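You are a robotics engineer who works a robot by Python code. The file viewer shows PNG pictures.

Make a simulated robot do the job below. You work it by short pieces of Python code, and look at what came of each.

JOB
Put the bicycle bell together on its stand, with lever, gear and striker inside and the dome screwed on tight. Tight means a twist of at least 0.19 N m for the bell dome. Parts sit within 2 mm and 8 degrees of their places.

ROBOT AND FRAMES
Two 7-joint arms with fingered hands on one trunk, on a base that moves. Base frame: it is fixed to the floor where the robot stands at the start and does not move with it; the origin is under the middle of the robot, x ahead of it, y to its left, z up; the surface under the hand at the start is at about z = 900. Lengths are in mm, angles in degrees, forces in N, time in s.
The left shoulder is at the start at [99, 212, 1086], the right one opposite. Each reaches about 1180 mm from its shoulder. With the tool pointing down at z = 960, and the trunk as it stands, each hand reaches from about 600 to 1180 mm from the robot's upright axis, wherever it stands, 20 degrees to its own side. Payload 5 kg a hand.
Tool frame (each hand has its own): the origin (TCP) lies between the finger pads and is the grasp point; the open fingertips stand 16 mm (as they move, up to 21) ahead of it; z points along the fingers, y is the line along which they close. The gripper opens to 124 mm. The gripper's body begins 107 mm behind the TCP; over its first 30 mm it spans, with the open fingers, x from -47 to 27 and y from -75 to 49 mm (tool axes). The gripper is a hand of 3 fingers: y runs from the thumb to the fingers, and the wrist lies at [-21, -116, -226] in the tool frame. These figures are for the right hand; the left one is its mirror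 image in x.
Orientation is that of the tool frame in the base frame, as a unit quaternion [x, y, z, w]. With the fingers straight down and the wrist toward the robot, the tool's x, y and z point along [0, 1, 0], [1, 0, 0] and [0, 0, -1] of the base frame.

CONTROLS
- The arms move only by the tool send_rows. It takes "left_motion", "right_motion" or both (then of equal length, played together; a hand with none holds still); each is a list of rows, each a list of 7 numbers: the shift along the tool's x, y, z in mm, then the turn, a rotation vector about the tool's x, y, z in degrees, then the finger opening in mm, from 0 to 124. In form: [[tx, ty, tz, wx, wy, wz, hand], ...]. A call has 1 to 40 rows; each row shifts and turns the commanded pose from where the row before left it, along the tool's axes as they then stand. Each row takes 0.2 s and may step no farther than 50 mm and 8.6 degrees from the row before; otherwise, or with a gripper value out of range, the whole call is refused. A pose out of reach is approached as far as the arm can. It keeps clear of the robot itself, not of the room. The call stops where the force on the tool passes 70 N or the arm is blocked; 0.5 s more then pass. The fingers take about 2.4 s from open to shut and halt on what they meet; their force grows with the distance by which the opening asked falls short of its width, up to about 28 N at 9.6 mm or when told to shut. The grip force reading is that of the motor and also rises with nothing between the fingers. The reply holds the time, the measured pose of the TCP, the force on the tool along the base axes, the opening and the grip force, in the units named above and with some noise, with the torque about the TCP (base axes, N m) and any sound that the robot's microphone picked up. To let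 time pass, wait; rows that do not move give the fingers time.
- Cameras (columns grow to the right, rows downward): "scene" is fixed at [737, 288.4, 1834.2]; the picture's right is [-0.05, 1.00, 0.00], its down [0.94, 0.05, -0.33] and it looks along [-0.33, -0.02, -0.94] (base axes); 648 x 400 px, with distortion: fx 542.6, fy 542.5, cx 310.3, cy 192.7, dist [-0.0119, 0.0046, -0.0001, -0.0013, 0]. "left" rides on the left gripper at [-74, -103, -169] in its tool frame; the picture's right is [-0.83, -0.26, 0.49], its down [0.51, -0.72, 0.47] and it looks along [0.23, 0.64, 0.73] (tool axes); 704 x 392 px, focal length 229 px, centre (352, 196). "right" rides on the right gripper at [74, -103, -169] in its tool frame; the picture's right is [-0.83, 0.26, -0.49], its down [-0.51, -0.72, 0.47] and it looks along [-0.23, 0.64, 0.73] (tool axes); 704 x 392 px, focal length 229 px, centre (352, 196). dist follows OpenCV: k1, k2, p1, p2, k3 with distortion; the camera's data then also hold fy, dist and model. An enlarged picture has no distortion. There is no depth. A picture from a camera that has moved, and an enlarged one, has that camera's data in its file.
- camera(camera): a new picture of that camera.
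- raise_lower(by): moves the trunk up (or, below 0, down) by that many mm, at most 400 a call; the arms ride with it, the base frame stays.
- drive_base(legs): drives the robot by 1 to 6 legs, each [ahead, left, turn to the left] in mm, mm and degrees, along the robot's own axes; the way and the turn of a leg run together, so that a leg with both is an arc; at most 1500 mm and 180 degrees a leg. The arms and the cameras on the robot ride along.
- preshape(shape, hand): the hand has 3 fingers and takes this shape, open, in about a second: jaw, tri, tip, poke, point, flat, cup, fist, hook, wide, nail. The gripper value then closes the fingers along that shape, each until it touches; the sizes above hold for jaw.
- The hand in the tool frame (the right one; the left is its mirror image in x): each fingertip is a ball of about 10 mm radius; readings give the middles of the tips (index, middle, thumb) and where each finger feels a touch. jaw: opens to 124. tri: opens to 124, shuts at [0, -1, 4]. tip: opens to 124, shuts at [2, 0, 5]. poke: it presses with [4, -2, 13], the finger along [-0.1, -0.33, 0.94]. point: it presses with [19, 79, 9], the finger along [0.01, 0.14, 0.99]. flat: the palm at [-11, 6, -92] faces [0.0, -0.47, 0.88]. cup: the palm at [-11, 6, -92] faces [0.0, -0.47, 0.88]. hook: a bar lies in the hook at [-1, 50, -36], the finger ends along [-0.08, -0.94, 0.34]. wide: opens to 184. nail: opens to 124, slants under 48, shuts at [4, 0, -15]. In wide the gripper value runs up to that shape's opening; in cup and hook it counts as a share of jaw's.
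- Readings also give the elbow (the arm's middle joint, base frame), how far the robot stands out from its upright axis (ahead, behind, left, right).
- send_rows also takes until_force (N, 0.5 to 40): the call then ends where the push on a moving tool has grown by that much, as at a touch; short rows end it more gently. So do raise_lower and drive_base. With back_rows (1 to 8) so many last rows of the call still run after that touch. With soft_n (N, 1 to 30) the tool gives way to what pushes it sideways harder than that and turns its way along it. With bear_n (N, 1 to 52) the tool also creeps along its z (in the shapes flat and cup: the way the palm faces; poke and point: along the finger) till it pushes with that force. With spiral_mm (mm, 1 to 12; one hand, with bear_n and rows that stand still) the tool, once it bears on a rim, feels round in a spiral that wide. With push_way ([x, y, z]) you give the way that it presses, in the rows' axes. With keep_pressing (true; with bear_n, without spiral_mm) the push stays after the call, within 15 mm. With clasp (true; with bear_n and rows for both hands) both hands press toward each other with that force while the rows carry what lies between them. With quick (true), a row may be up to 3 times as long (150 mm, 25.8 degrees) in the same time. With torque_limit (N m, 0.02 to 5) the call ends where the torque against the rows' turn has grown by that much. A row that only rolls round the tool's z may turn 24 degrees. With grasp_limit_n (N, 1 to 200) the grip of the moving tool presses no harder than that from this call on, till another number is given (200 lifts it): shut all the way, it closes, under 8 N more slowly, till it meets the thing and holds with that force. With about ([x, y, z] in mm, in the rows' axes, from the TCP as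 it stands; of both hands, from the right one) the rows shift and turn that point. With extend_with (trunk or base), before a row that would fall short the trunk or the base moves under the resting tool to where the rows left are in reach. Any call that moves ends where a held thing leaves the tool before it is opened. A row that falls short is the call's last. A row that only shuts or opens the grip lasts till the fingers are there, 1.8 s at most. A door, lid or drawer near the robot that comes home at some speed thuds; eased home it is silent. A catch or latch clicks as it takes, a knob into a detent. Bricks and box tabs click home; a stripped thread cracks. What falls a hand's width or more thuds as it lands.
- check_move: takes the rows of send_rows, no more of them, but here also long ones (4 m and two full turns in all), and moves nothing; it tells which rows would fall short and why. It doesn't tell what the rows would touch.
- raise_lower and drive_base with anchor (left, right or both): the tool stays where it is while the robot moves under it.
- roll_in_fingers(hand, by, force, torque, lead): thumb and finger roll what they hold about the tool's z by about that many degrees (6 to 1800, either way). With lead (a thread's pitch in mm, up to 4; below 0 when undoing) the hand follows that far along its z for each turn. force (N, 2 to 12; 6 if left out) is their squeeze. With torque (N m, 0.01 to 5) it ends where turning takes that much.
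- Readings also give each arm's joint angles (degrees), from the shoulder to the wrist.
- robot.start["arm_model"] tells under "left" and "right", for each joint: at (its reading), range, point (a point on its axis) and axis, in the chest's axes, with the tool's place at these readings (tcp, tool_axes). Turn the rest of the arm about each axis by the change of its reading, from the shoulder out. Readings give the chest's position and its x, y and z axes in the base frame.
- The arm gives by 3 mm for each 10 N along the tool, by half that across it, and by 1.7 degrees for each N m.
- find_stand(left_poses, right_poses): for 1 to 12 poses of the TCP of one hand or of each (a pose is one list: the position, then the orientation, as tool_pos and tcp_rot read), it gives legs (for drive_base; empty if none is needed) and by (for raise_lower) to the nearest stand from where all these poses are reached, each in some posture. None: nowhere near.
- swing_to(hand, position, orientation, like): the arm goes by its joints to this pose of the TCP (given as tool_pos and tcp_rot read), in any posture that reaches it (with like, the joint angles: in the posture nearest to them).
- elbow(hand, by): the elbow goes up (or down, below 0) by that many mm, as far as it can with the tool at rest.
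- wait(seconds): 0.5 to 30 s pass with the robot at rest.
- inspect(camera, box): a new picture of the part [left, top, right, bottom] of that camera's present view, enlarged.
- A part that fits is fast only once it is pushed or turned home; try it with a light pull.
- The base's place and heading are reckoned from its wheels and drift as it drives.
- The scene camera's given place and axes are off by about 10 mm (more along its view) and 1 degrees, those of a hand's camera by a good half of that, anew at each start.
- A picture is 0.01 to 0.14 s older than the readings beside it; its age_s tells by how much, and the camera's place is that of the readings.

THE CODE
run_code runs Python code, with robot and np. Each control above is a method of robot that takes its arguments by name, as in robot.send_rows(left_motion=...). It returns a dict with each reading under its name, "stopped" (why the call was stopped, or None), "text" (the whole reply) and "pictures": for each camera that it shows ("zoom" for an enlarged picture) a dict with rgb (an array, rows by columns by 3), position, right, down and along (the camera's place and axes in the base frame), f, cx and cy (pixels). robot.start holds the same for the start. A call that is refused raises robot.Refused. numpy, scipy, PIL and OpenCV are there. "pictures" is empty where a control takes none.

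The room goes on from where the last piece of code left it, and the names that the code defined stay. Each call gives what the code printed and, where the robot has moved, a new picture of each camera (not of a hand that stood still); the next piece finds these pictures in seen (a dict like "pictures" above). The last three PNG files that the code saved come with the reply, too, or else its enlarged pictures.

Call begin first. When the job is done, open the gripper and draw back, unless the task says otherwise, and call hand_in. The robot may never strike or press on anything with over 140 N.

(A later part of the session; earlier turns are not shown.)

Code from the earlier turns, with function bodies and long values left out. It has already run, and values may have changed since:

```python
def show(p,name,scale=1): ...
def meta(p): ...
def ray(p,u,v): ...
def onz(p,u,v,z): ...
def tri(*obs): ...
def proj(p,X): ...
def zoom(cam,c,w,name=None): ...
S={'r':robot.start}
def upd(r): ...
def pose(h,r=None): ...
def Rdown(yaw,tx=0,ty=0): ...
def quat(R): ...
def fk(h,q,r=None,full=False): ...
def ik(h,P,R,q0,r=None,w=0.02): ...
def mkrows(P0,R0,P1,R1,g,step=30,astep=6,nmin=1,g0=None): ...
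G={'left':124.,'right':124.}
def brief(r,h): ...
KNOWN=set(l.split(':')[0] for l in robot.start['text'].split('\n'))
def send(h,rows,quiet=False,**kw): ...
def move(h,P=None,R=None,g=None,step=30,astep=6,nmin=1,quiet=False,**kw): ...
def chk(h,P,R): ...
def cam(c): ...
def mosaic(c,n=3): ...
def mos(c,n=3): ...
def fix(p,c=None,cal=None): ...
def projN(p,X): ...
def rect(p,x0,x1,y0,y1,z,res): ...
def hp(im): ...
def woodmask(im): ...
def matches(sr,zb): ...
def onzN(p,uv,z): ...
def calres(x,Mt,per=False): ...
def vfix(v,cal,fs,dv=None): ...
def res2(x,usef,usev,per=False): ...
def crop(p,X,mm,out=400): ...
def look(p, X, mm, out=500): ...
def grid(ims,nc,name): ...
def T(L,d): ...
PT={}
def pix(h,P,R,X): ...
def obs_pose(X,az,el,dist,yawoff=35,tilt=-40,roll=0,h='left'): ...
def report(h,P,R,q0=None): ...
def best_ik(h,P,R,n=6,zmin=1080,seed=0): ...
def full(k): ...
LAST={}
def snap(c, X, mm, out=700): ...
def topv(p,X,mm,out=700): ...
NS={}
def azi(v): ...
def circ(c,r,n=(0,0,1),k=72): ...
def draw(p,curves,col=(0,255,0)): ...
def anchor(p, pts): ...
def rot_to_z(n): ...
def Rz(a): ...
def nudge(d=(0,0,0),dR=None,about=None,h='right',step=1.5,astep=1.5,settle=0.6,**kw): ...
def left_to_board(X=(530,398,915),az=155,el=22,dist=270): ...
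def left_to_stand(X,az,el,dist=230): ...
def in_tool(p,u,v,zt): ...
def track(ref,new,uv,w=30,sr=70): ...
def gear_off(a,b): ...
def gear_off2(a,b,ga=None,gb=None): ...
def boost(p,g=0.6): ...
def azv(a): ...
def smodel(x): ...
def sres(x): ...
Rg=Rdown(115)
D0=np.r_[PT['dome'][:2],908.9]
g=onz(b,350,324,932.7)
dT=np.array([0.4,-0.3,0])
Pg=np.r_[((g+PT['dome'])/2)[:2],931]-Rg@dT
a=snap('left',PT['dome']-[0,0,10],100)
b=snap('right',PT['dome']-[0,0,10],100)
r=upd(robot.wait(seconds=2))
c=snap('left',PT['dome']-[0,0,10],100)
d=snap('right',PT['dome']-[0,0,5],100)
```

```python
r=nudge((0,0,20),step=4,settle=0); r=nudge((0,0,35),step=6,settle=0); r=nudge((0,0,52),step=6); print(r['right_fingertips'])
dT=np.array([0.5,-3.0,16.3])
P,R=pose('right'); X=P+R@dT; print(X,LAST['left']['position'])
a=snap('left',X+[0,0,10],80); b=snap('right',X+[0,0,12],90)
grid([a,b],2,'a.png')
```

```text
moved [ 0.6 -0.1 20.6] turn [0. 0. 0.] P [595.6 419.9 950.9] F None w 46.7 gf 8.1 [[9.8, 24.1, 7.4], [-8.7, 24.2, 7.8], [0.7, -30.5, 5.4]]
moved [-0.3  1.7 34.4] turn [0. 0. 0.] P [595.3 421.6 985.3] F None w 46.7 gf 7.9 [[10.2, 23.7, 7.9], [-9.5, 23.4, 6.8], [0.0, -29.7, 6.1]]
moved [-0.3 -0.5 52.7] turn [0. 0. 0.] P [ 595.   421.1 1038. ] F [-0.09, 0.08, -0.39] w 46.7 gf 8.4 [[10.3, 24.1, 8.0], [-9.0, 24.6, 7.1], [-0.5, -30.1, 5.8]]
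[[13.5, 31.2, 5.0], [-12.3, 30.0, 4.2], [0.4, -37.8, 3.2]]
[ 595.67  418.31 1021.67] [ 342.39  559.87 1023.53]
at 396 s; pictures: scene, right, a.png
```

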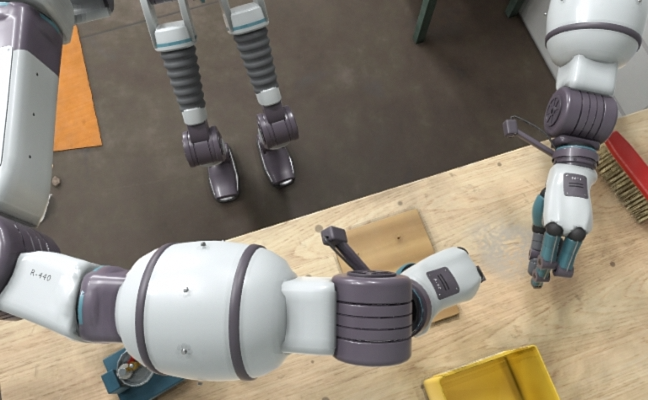

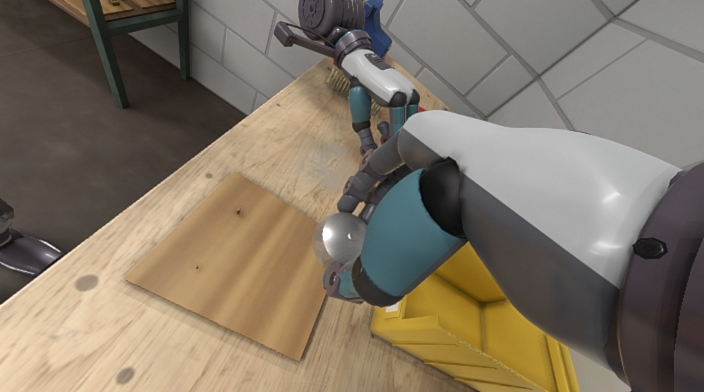

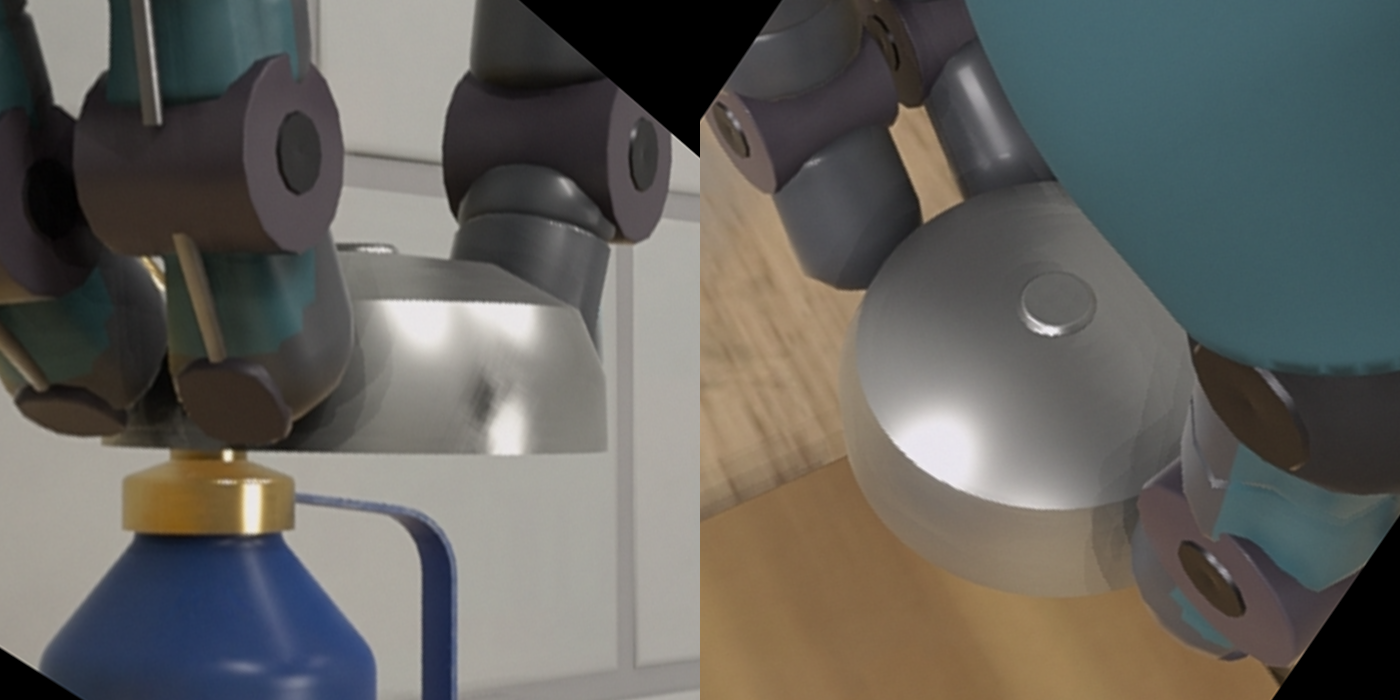

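```python
kT=in_tool(b,358,302,-7.3); print('knob in tool',kT)
P,R=pose('right'); Rd=Rz(62-114.8)@R
dT=np.array([kT[0],kT[1],16.5])
Pp=np.r_[NS['post'][:2],1022]-Rd@dT
r=move('right',Pp,Rd,step=11,astep=3)
print(r['right_fingertips'])
left_to_stand([724,0,985],102,9,240)
r=upd(robot.elbow(hand='left',by=max(0.,1070-S['r']['left_elbow'][2])+1)); r=upd(robot.wait(seconds=0.6)); print(r['left_elbow'])
a=snap('left',[721,7,1008],100); b=snap('right',[715,7,1010],130); brief(S['r'],'right')
P,R=pose('right'); X=P+R@dT
grid([draw(x,[NS['lpin'],NS['post'],circ(X,28.75),P+R@kT]) for x in(a,b)],2,'a.png')
```

```text
knob in tool [ 0.32 -4.15 -7.3 ]
t=404.3 right P=[ 724.3    9.9 1035.4] yaw=62.2 z=[-0.005, 0.014, -1.0] F=[-0.4, -0.4, -0.8] T=[-0.01, -0.01, 0.01] w=46.9 gf=7.5 q=[121.5, 66.9, -81.9, 115.8, 90.0, -60.6, 7.6] stop=None
    ['right_touch: [[9.8, 24.8, 6.7], [-9.1, 21.8, 6.9], [0.6, -29.9, 6.3]]', "right joints allow a turn about the tool's z of: [160.0, -180.0]"]
[[11.8, 31.0, 5.3], [-12.3, 30.0, 4.2], [0.2, -37.3, 4.1]]
[826.03  98.55 959.51]
t=413.7 left P=[825.   96.9 959.9] yaw=-62.8 z=[0.289, -0.573, -0.767] F=[0.2, -0.6, -0.7] T=[0.0, -0.03, 0.03] w=7.4 gf=0.0 q=[92.1, 22.1, -65.3, 78.6, 121.1, -39.0, -60.0] stop=None
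    ['right_touch: [[10.3, 23.9, 8.8], [-8.8, 23.4, 6.2], [-1.6, -29.3, 6.1]]', "left joints allow a turn about the tool's z of: [130.0, -20.0]"]
[341.5, 505.5, 1019.2] [ 737.26  315.1  1058.04]
[350.4, 524.6, 1071.9]
t=416.3 right P=[ 724.8    9.5 1034.8] yaw=62.2 z=[-0.003, 0.013, -1.0] F=[0.1, -0.4, -1.6] T=[0.01, 0.01, -0.02] w=45.9 gf=8.1 q=[118.3, 66.8, -82.9, 115.5, 88.4, -58.5, 7.3] stop=None
    ['left_mean force: [0.16, -0.13, -0.02]', 'right_mean force: [0.07, 0.21, -0.18]', 'right_touch: [[10.6, 24.8, 6.5], [-9.6, 23.3, 7.3], [0.3, -29.6, 6.4]]']
at 416 s; pictures: scene, right, left, a.png
```

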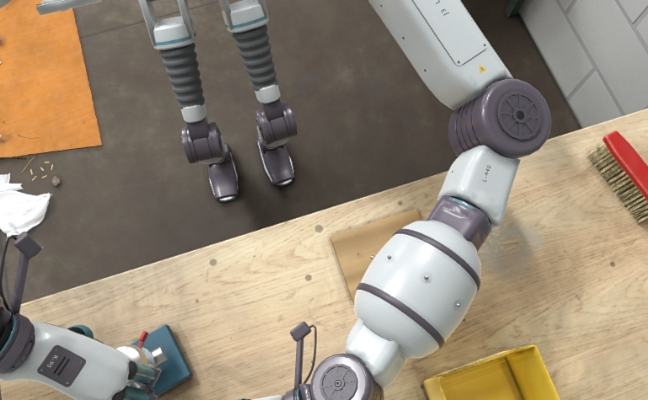

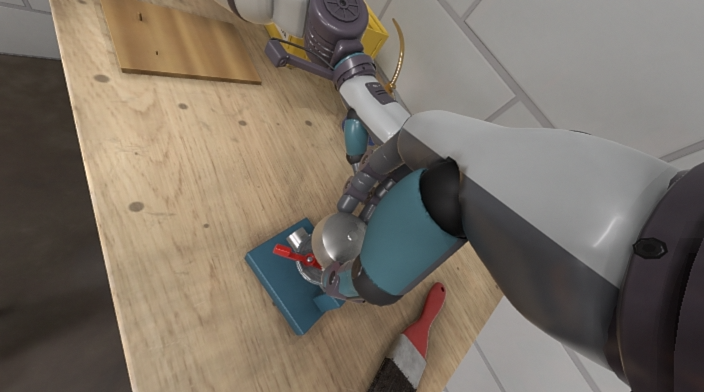

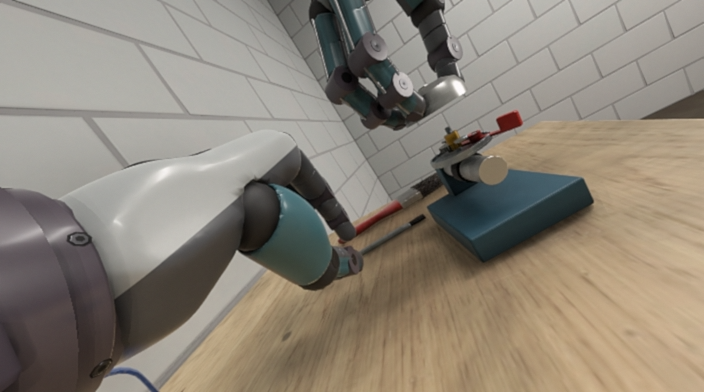

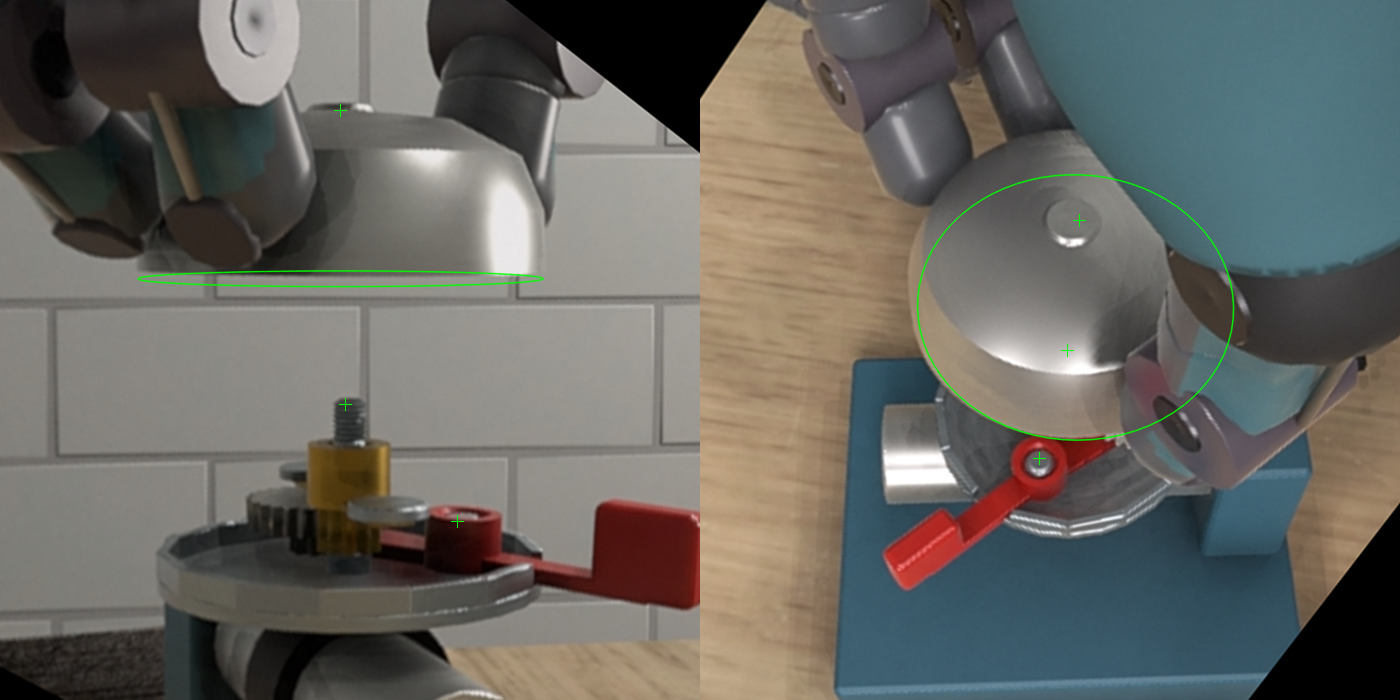

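```python
b=snap('right',[713,7,1000],90)
A=anchor(a,[(NS['post'],(350,399))])
B0=anchor(LAST['right'],[(NS['lpin'],proj(LAST['right'],NS['lpin']))])
show(b,'a.png')
```

```text
at 416 s; pictures: a.png
```

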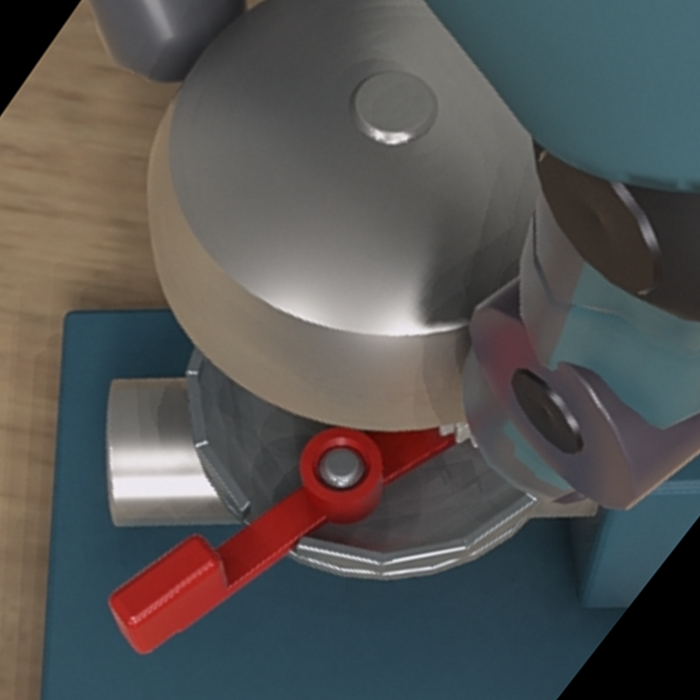

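```python
B=anchor(b,[(NS['lpin'],(340,463))])
Xk,e=tri((A,341,104),(B,394,104)); print(Xk,e,Xk-NS['post'])
REF={n:onz(B,*uv,978.8) for n,uv in dict(s1=(383,560),s2=(465,549),s3=(200,444),s4=(193,375)).items()}
for n,x in REF.items(): print(n,x,np.linalg.norm((x-NS['post'])[:2]))
rb=b
d=np.r_[(NS['post']-Xk)[:2],-(Xk[2]-23.8-992)]; print(d)
r=nudge(d,step=2,until_force=4)
a=snap('left',[721,7,995],85); b=snap('right',[715,7,997],90)
grid([a,b],2,'a.png')
```

```text
[ 722.74    7.1  1041.92] [0.21, 0.21] [ 1.11  0.09 41.8 ]
s1 [698.54  -7.56 978.8 ] 27.30473576552243
s2 [705.74 -16.02 978.8 ] 27.980531735682085
s3 [699.71  22.87 978.8 ] 27.059469037250658
s4 [708.1   29.85 978.8 ] 26.544522595864652
[ -1.11  -0.09 -26.12]
moved [ -1.3   0.  -26. ] turn [0. 0. 0.] P [ 723.5    9.5 1008.8] F [-0.13, 0.05, -0.68] w 46.0 gf 8.5 [[10.8, 23.8, 7.4], [-9.3, 23.2, 7.3], [0.0, -29.6, 8.0]]
at 420 s; pictures: scene, right, a.png
```

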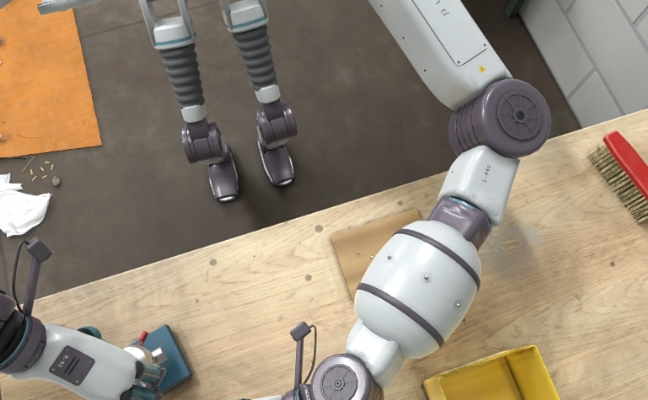

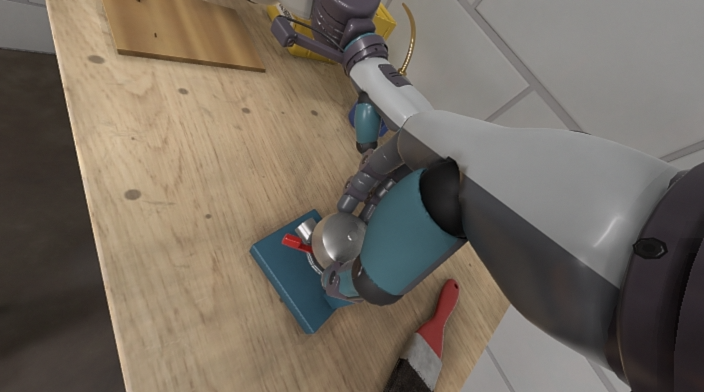

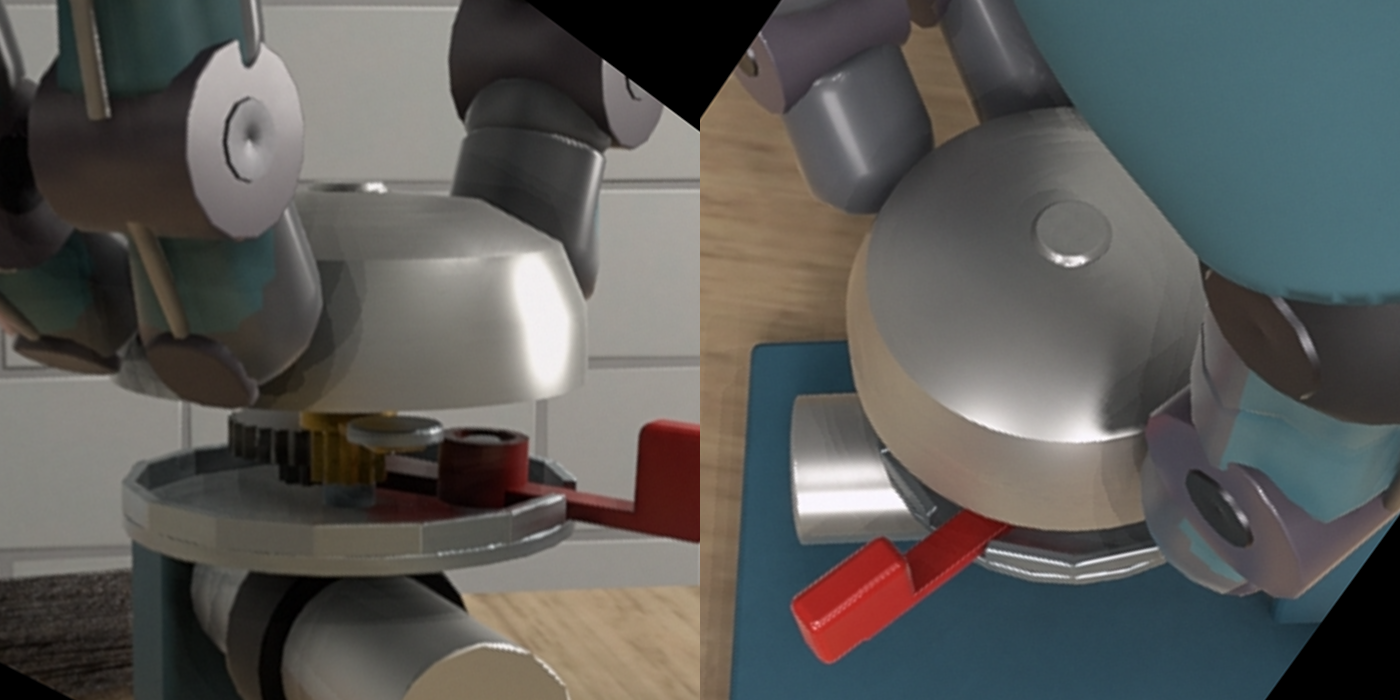

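```python
A=anchor(a,[(NS['lpin'],(482,437))]); print(proj(A,np.r_[NS['post'][:2],977]))
B=anchor(b,[(REF['s1'],track(rb,b,(383,560),(40,20),60)),(REF['s3'],track(rb,b,(200,462),(18,22),60)-np.array([0,18]))]); print(B['shift'],B['spread'],track(rb,b,(383,560),(40,20),60))
Xk,e=tri((A,348.5,186),(B,372,231)); print(Xk,e,Xk-NS['post'])
X0_=Xk-[0,0,23.8]; base=np.r_[NS['post'][:2],978.8]
cs=[circ(X0_,28.75),circ(X0_+[0,0,17],25.7),circ(Xk,4),circ(base,27.4),circ(base,26.2)]
grid([draw(A,cs),draw(B,cs)],2,'a.png')
```

```text
[349.71 486.41]
[ 0.61 -0.63  0.09] [0.16 0.4  0.14] (np.float64(372.50084614753723), np.float64(563.0663111656904))
[ 722.04    7.2  1014.02] [0.36, 0.36] [ 0.4   0.19 13.9 ]
at 420 s; pictures: a.png
```

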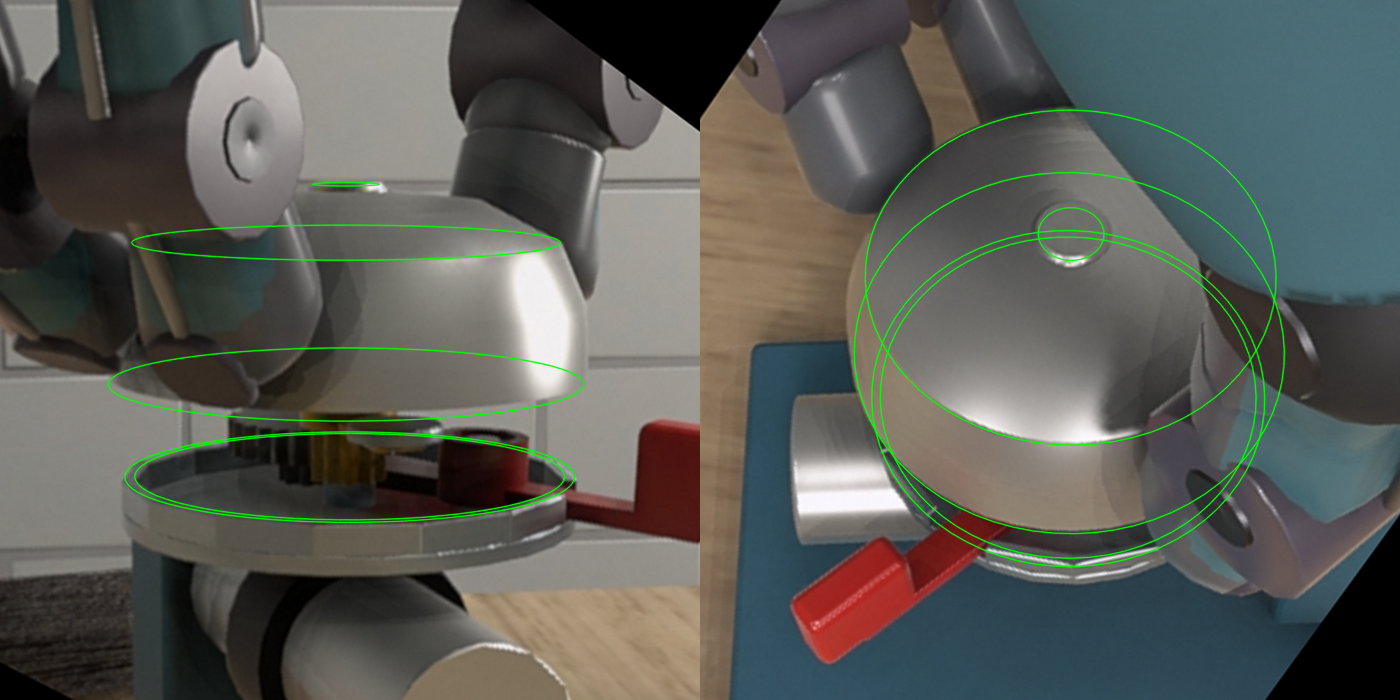

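```python
r=nudge((-0.2,-0.1,-3),step=0.6)
if r['right_mean force'][2]<0.3:
  for i in range(8):
    r=nudge((0,0,-1.0),step=0.5)
    if r['right_mean force'][2]>0.8: break
a=snap('left',[721,7,990],85); b=snap('right',[715,7,992],90)
grid([a,b],2,'a.png')
```

```text
moved [-2.1 -0.5 -1.2] turn [0. 0. 0.] P [ 721.4    9.  1007.6] F [0.03, 0.08, -0.55] w 46.0 gf 7.8 [[10.4, 24.2, 7.5], [-9.0, 22.0, 6.7], [0.0, -28.9, 6.8]]
moved [ 1.3  0.3 -1.2] turn [0. 0. 0.] P [ 722.7    9.3 1006.4] F [0.14, 0.28, -0.61] w 46.0 gf 8.2 [[9.5, 24.4, 6.2], [-8.8, 23.7, 7.8], [0.1, -28.8, 7.5]]
moved [ 0.1  0.3 -0.2] turn [ 0.11 -0.03 -0.  ] P [ 722.8    9.6 1006.2] F [0.79, 0.63, 2.22] w 42.4 gf 7.8 [[9.3, 22.9, 8.3], [-8.9, 23.0, 7.4], [0.0, -29.3, 6.9]]
at 425 s; pictures: scene, right, a.png
```

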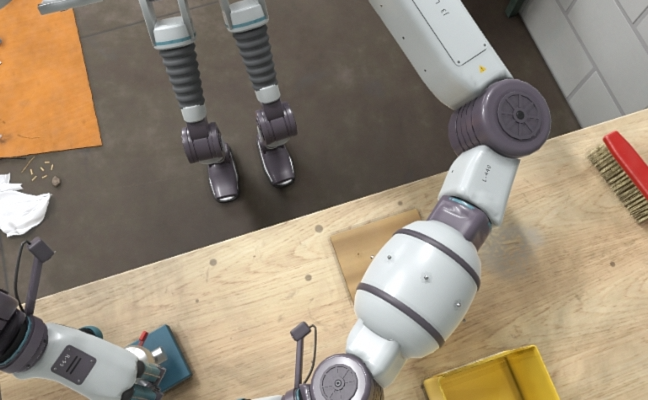

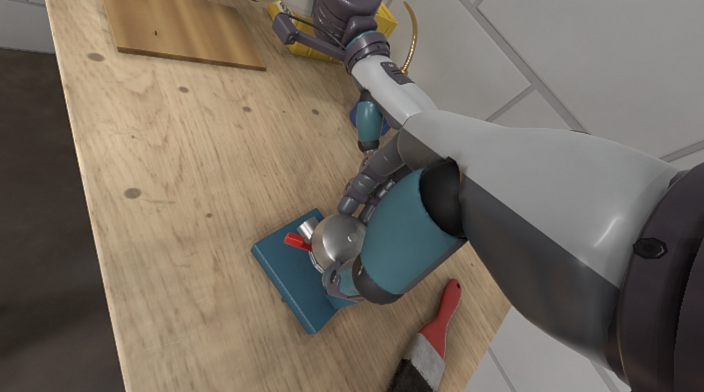

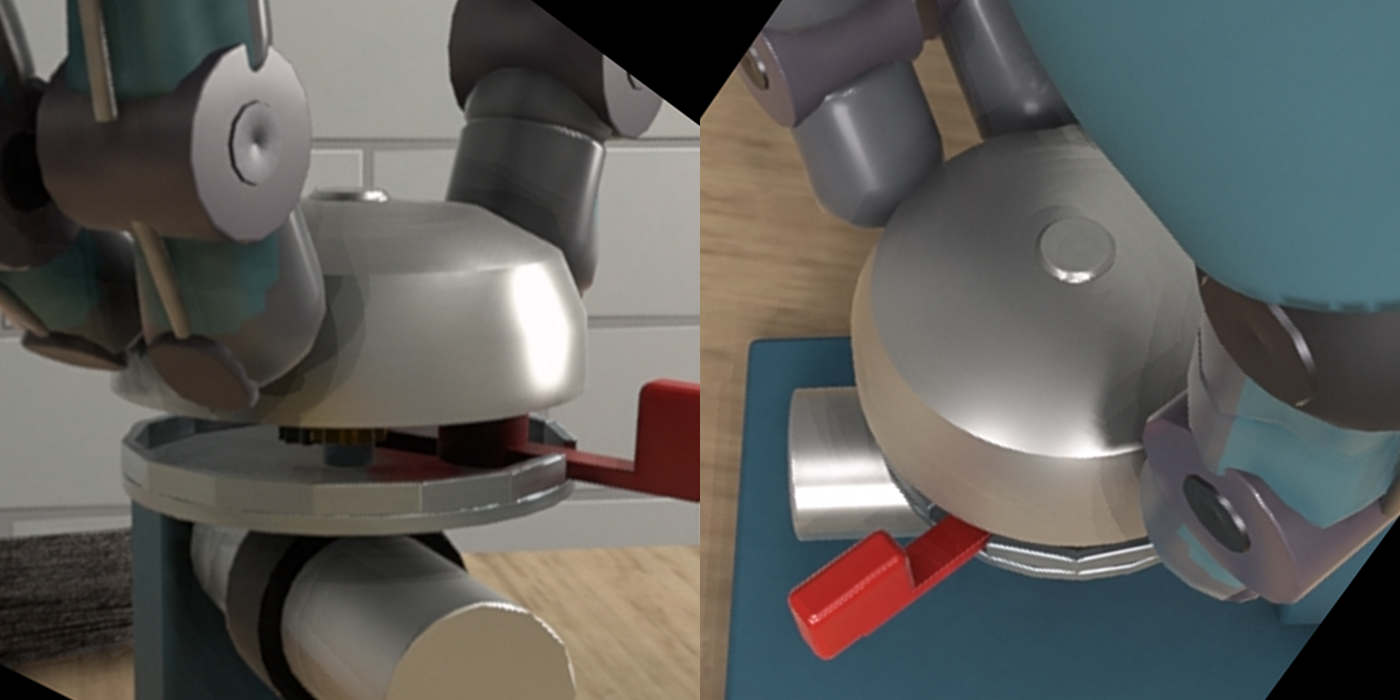

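```python
la=a
A=anchor(a,[(np.r_[NS['post'][:2],977],(349.5,445.3))])
B=anchor(b,[(REF['s1'],track(rb,b,(383,560),(40,20),60))]); print(B['shift'],track(rb,b,(383,560),(40,20),60))
Xk,e=tri((A,351,194),(B,377,247)); print(Xk,e,Xk-NS['post'])
X0_=Xk-[0,0,23.2]
cs=[circ(X0_,28.75),circ(X0_+[0,0,16.4],25.7),circ(Xk,4),circ(base,27.4),circ(base,26.2)]
grid([draw(A,cs),draw(B,cs)],2,'a.png')
r=upd(robot.wait(seconds=1)); brief(r,'right'); print(r['right_fingertips'])
```

```text
weak match (383, 560) 0.655784
weak match (383, 560) 0.655784
[1.47 0.03 0.64] (np.float64(375.29038816690445), np.float64(558.8528630882502))
[ 721.92    6.61 1008.03] [0.45, 0.45] [ 0.29 -0.39  7.91]
t=425.7 right P=[ 722.8    9.6 1006.2] yaw=62.2 z=[-0.002, 0.015, -1.0] F=[1.1, 0.4, 2.2] T=[0.09, -0.03, 0.01] w=42.4 gf=8.0 q=[115.5, 67.2, -83.6, 116.1, 85.9, -56.0, 7.6] stop=None
    ['left_mean force: [-0.18, 0.07, 0.46]', 'right_mean force: [1.0, 1.19, 2.6]', 'right_touch: [[9.2, 22.6, 7.9], [-10.0, 23.4, 7.0], [0.1, -28.6, 6.7]]']
[[12.2, 30.4, 6.0], [-12.1, 29.0, 3.8], [0.3, -36.9, 4.4]]
at 426 s; pictures: scene, a.png
```

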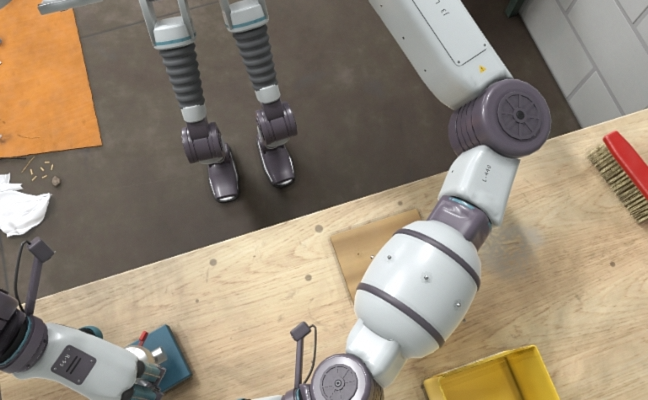

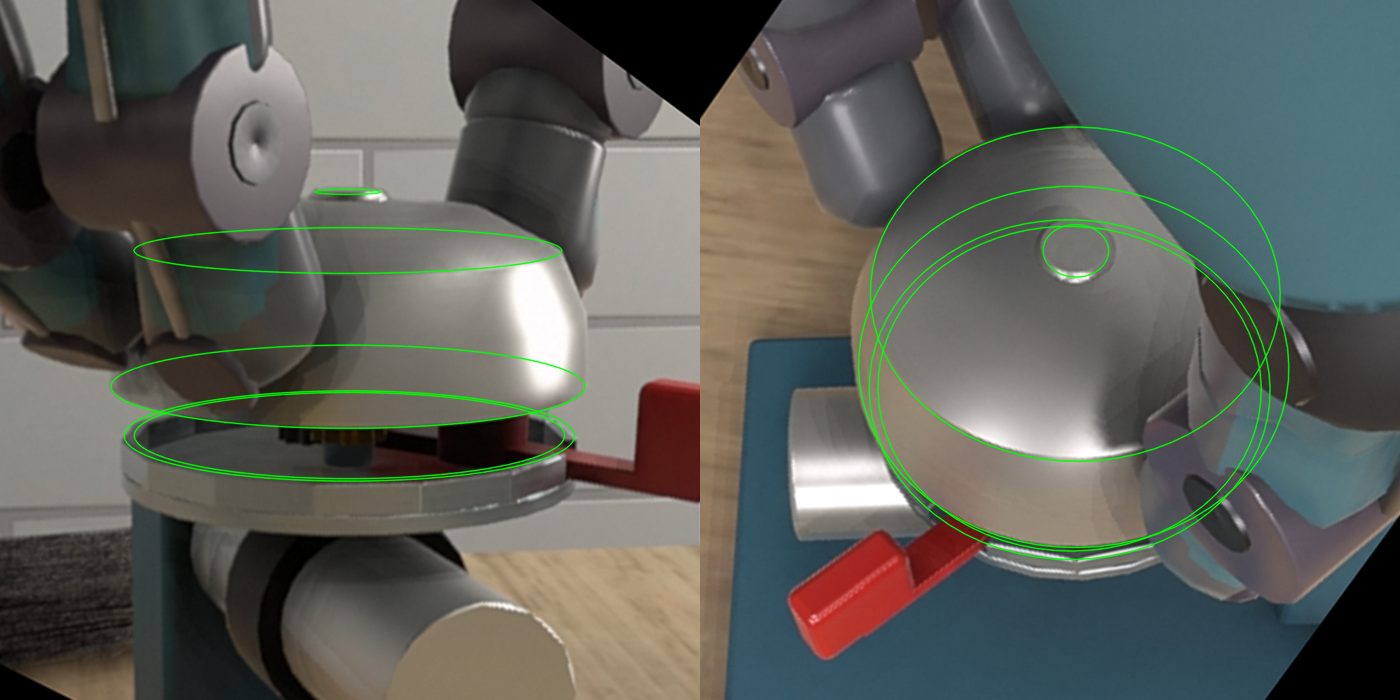

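```python
kT=in_tool(b,377,247,-6.0); print(kT)
def turn(deg,cT,rate=3,g=0,dz=0,**kw):
    P,R=pose('right'); n=int(np.ceil(abs(deg)/rate)); ax=R.T@np.array([0,0,1.])
    rows=[[*(ax*dz/n),*(ax*deg/n),g] for i in range(n)]
    rows=[[float(x) for x in r_] for r_ in rows]
    r=upd(robot.send_rows(right_motion=rows,about=[float(x) for x in cT],**kw)); G['right']=g; return r
def line(r,tag=''):
    P,R=pose('right',r); ex=[l for l in r['text'].split('\n') if l.split(':')[0] not in KNOWN and not any(k in l for k in('mean force','joints allow','_touch'))]
    print(tag,f"t={r['t']} yaw={azi(R[:,1]):.1f} C={P+R@cT} F={r.get('right_mean force',r['right_wrist_force'])} T={r['right_wrist_torque']} w={r['right_grip_width']} gf={r['right_grip_force']}",r.get('right_touch'),ex)
cT=np.array([kT[0],kT[1],8.])
for k in range(2):
    r=turn(28,cT,bear_n=2.5,torque_limit=0.15); line(r); r=upd(robot.wait(seconds=0.5)); line(r,'  ')
    if np.linalg.norm(r['right_mean force'][:2])>4: break
a=snap('left',[721,7,990],85); b=snap('right',[715,7,992],90)
grid([a,b],2,'a.png')
```

```text
[ 2.25 -6.29 -6.  ]
 t=427.0 yaw=68.5 C=[718.6    4.42 998.21] F=[1.2, 0.7, 2.2] T=[0.03, -0.09, -0.1] w=44.2 gf=7.9 [[10.2, 23.1, 7.4], [-8.6, 22.9, 6.7], [0.0, -28.9, 7.5]] ['stopped in row 4 (right hand): the torque grew by the amount asked; the commanded pose is now the measured one']
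   t=427.5 yaw=68.3 C=[718.59   4.51 998.22] F=[1.13, 0.6, 1.1] T=[0.02, -0.06, -0.16] w=44.6 gf=8.2 [[9.6, 23.1, 7.0], [-8.3, 23.6, 7.4], [0.1, -28.8, 7.3]] []
 t=428.6 yaw=72.4 C=[716.39   5.04 996.38] F=[-2.9, 1.0, 0.8] T=[0.02, 0.01, -0.08] w=44.3 gf=8.1 [[8.6, 22.4, 6.5], [-11.7, 22.3, 6.4], [-2.2, -29.1, 7.1]] ['stopped in row 3 (right hand): the torque grew by the amount asked; the commanded pose is now the measured one']
   t=429.1 yaw=72.4 C=[716.49   5.04 996.38] F=[-3.43, 1.2, 0.89] T=[0.04, 0.0, -0.08] w=44.3 gf=7.9 [[9.1, 22.1, 7.2], [-11.0, 22.4, 6.9], [-1.2, -28.9, 5.8]] []
at 429 s; pictures: scene, right, a.png
```

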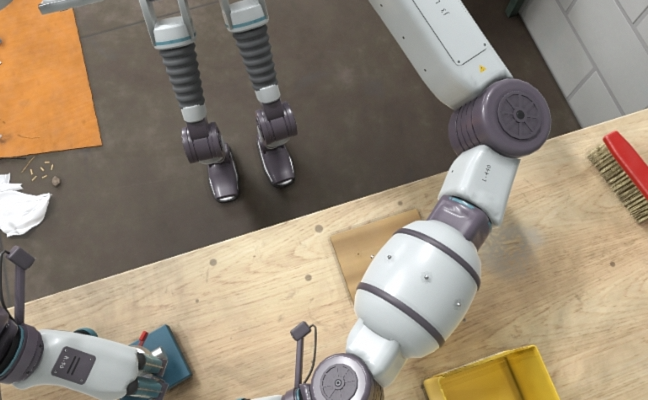

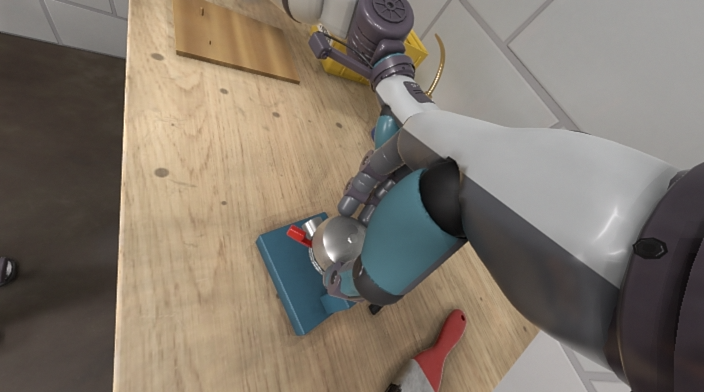

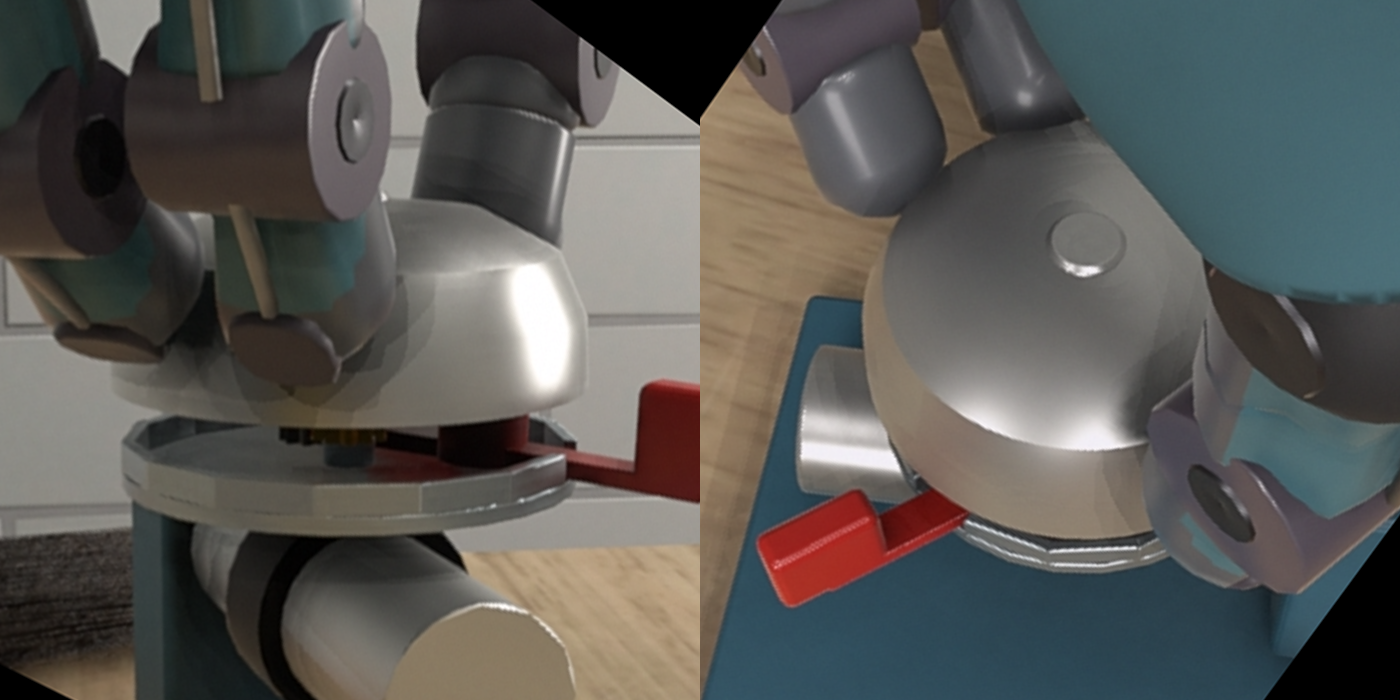

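```python
cT=np.array([0.5,-3.5,8.])
r=turn(-14,cT,rate=2,bear_n=2.5,torque_limit=0.3); line(r); r=upd(robot.wait(seconds=0.5)); line(r,'  ')
if abs(r['right_wrist_torque'][2])<0.12:
    r=turn(-28,cT,rate=3,bear_n=2.5,torque_limit=0.18); line(r); r=upd(robot.wait(seconds=0.5)); line(r,'  ')
a=snap('left',[721,7,990],85); b=snap('right',[715,7,992],90)
grid([a,b],2,'a.png')
```

```text
t=431.0 yaw=58.6 C=[720.21   7.52 998.03] F=[-0.1, 1.2, 2.3] T=[0.06, -0.02, 0.04] w=43.2 gf=8.2 [[9.9, 22.2, 6.6], [-8.0, 24.4, 9.5], [-1.0, -27.7, 7.7]] []
   t=431.5 yaw=58.6 C=[720.11   7.32 998.03] F=[-0.35, 2.08, 2.8] T=[0.06, 0.01, 0.04] w=43.2 gf=7.9 [[9.5, 22.6, 7.2], [-7.7, 23.8, 8.8], [-0.6, -27.3, 7.1]] []
 t=434.0 yaw=30.4 C=[720.45   6.57 999.03] F=[-1.5, 2.6, 2.1] T=[0.08, -0.01, 0.03] w=44.1 gf=8.2 [[10.2, 21.6, 7.0], [-7.1, 24.3, 10.3], [0.3, -28.5, 5.7]] []
   t=434.5 yaw=30.4 C=[720.45   6.57 999.03] F=[-1.35, 2.7, 2.52] T=[0.04, -0.01, 0.03] w=44.2 gf=7.8 [[10.1, 21.9, 7.3], [-6.7, 23.7, 9.8], [0.2, -28.2, 6.2]] []
at 434 s; pictures: scene, right, a.png
```

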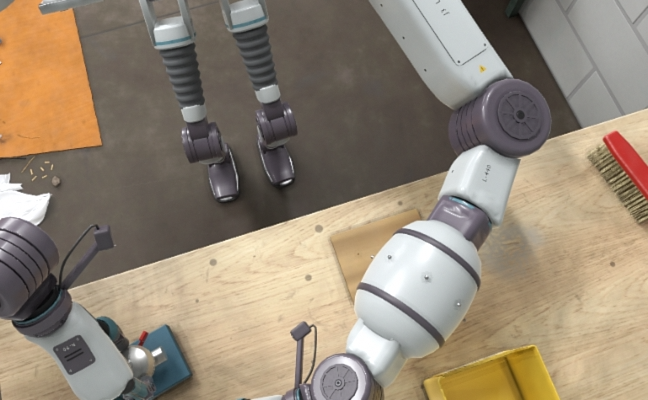

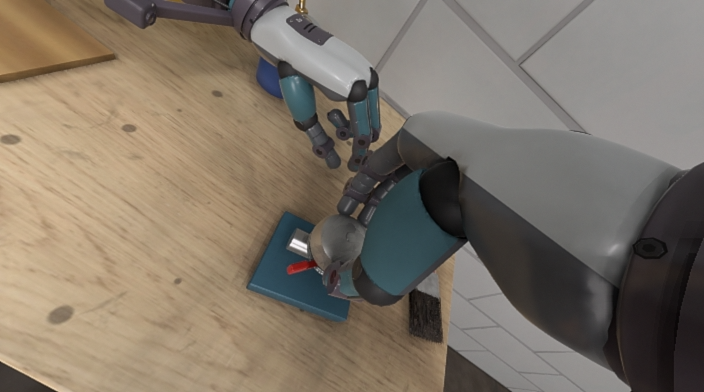

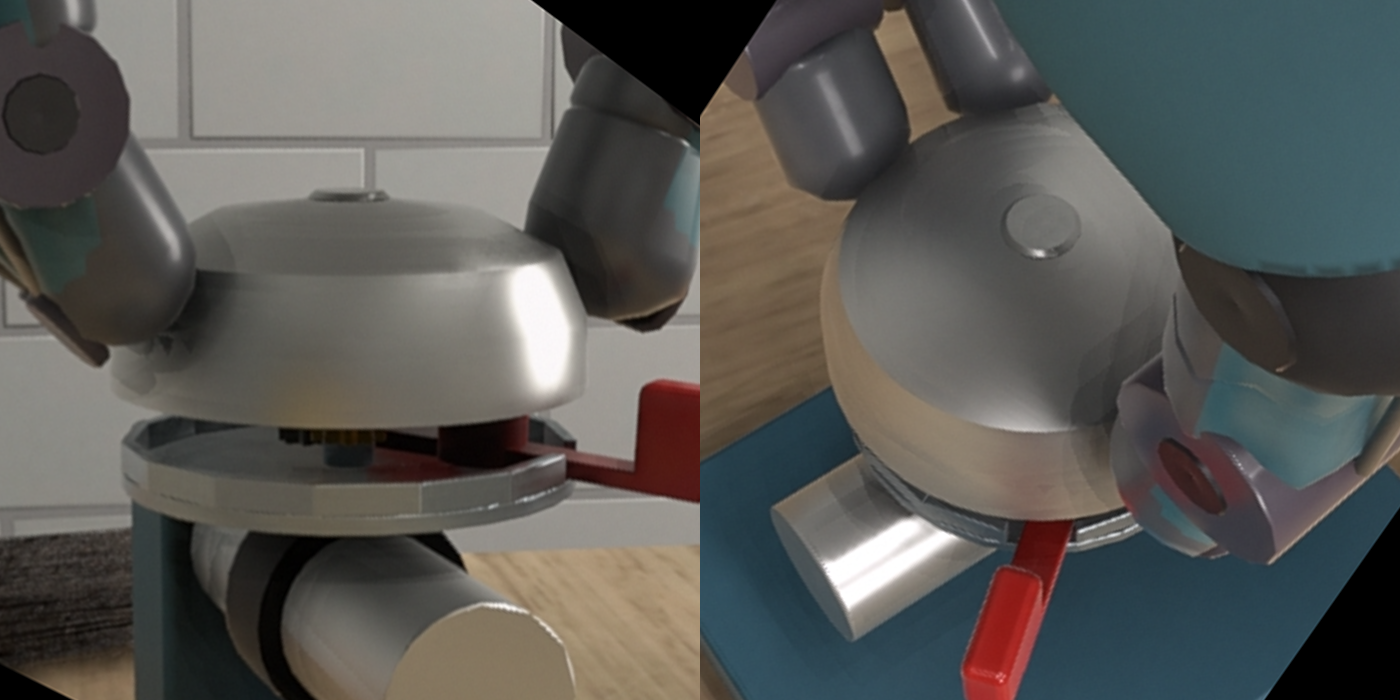

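```python
r=send('right',[[0,0,0,0,0,0,72]]*3,quiet=True); r=upd(robot.wait(seconds=0.5)); line(r)
a=snap('left',[721,7,990],85)
CX=np.array([721.2,7.1]); cT=np.array([0.3,-2.5,5.])
def ready(yaw,zc,g=72):
    # swing about the dome's axis with open fingers, then settle on the absolute pose
    P,R=pose('right'); d=yaw-azi(R[:,1])
    if abs(d)>6: turn(d,cT,rate=7.5,g=g)
    Rn=Rdown(yaw); return move('right',np.r_[CX,zc]-Rn@cT,Rn,g=g,step=2,astep=2,quiet=True)
r=ready(120,992.5); r=upd(robot.wait(seconds=0.6)); line(r); print(r['right_joint angles'],r['right_elbow'])
b=snap('left',[721,7,990],130); c=snap('right',[721,7,990],130); d=snap('scene',[715,7,990],130)
grid([a,b,c,d],2,'a.png')
```

```text
t=437.8 yaw=30.4 C=[720.26   6.95 999.33] F=[0.18, 0.1, 0.01] T=[-0.01, 0.0, 0.01] w=71.6 gf=0.1 None []
 t=442.6 yaw=120.3 C=[721.12   5.86 992.12] F=[0.05, -0.03, -0.25] T=[0.0, 0.02, -0.02] w=71.6 gf=0.2 None []
[109.0, 57.2, -75.4, 97.8, 117.6, -78.8, -62.1] [539.1, -439.4, 1173.9]
at 443 s; pictures: scene, right, a.png
```

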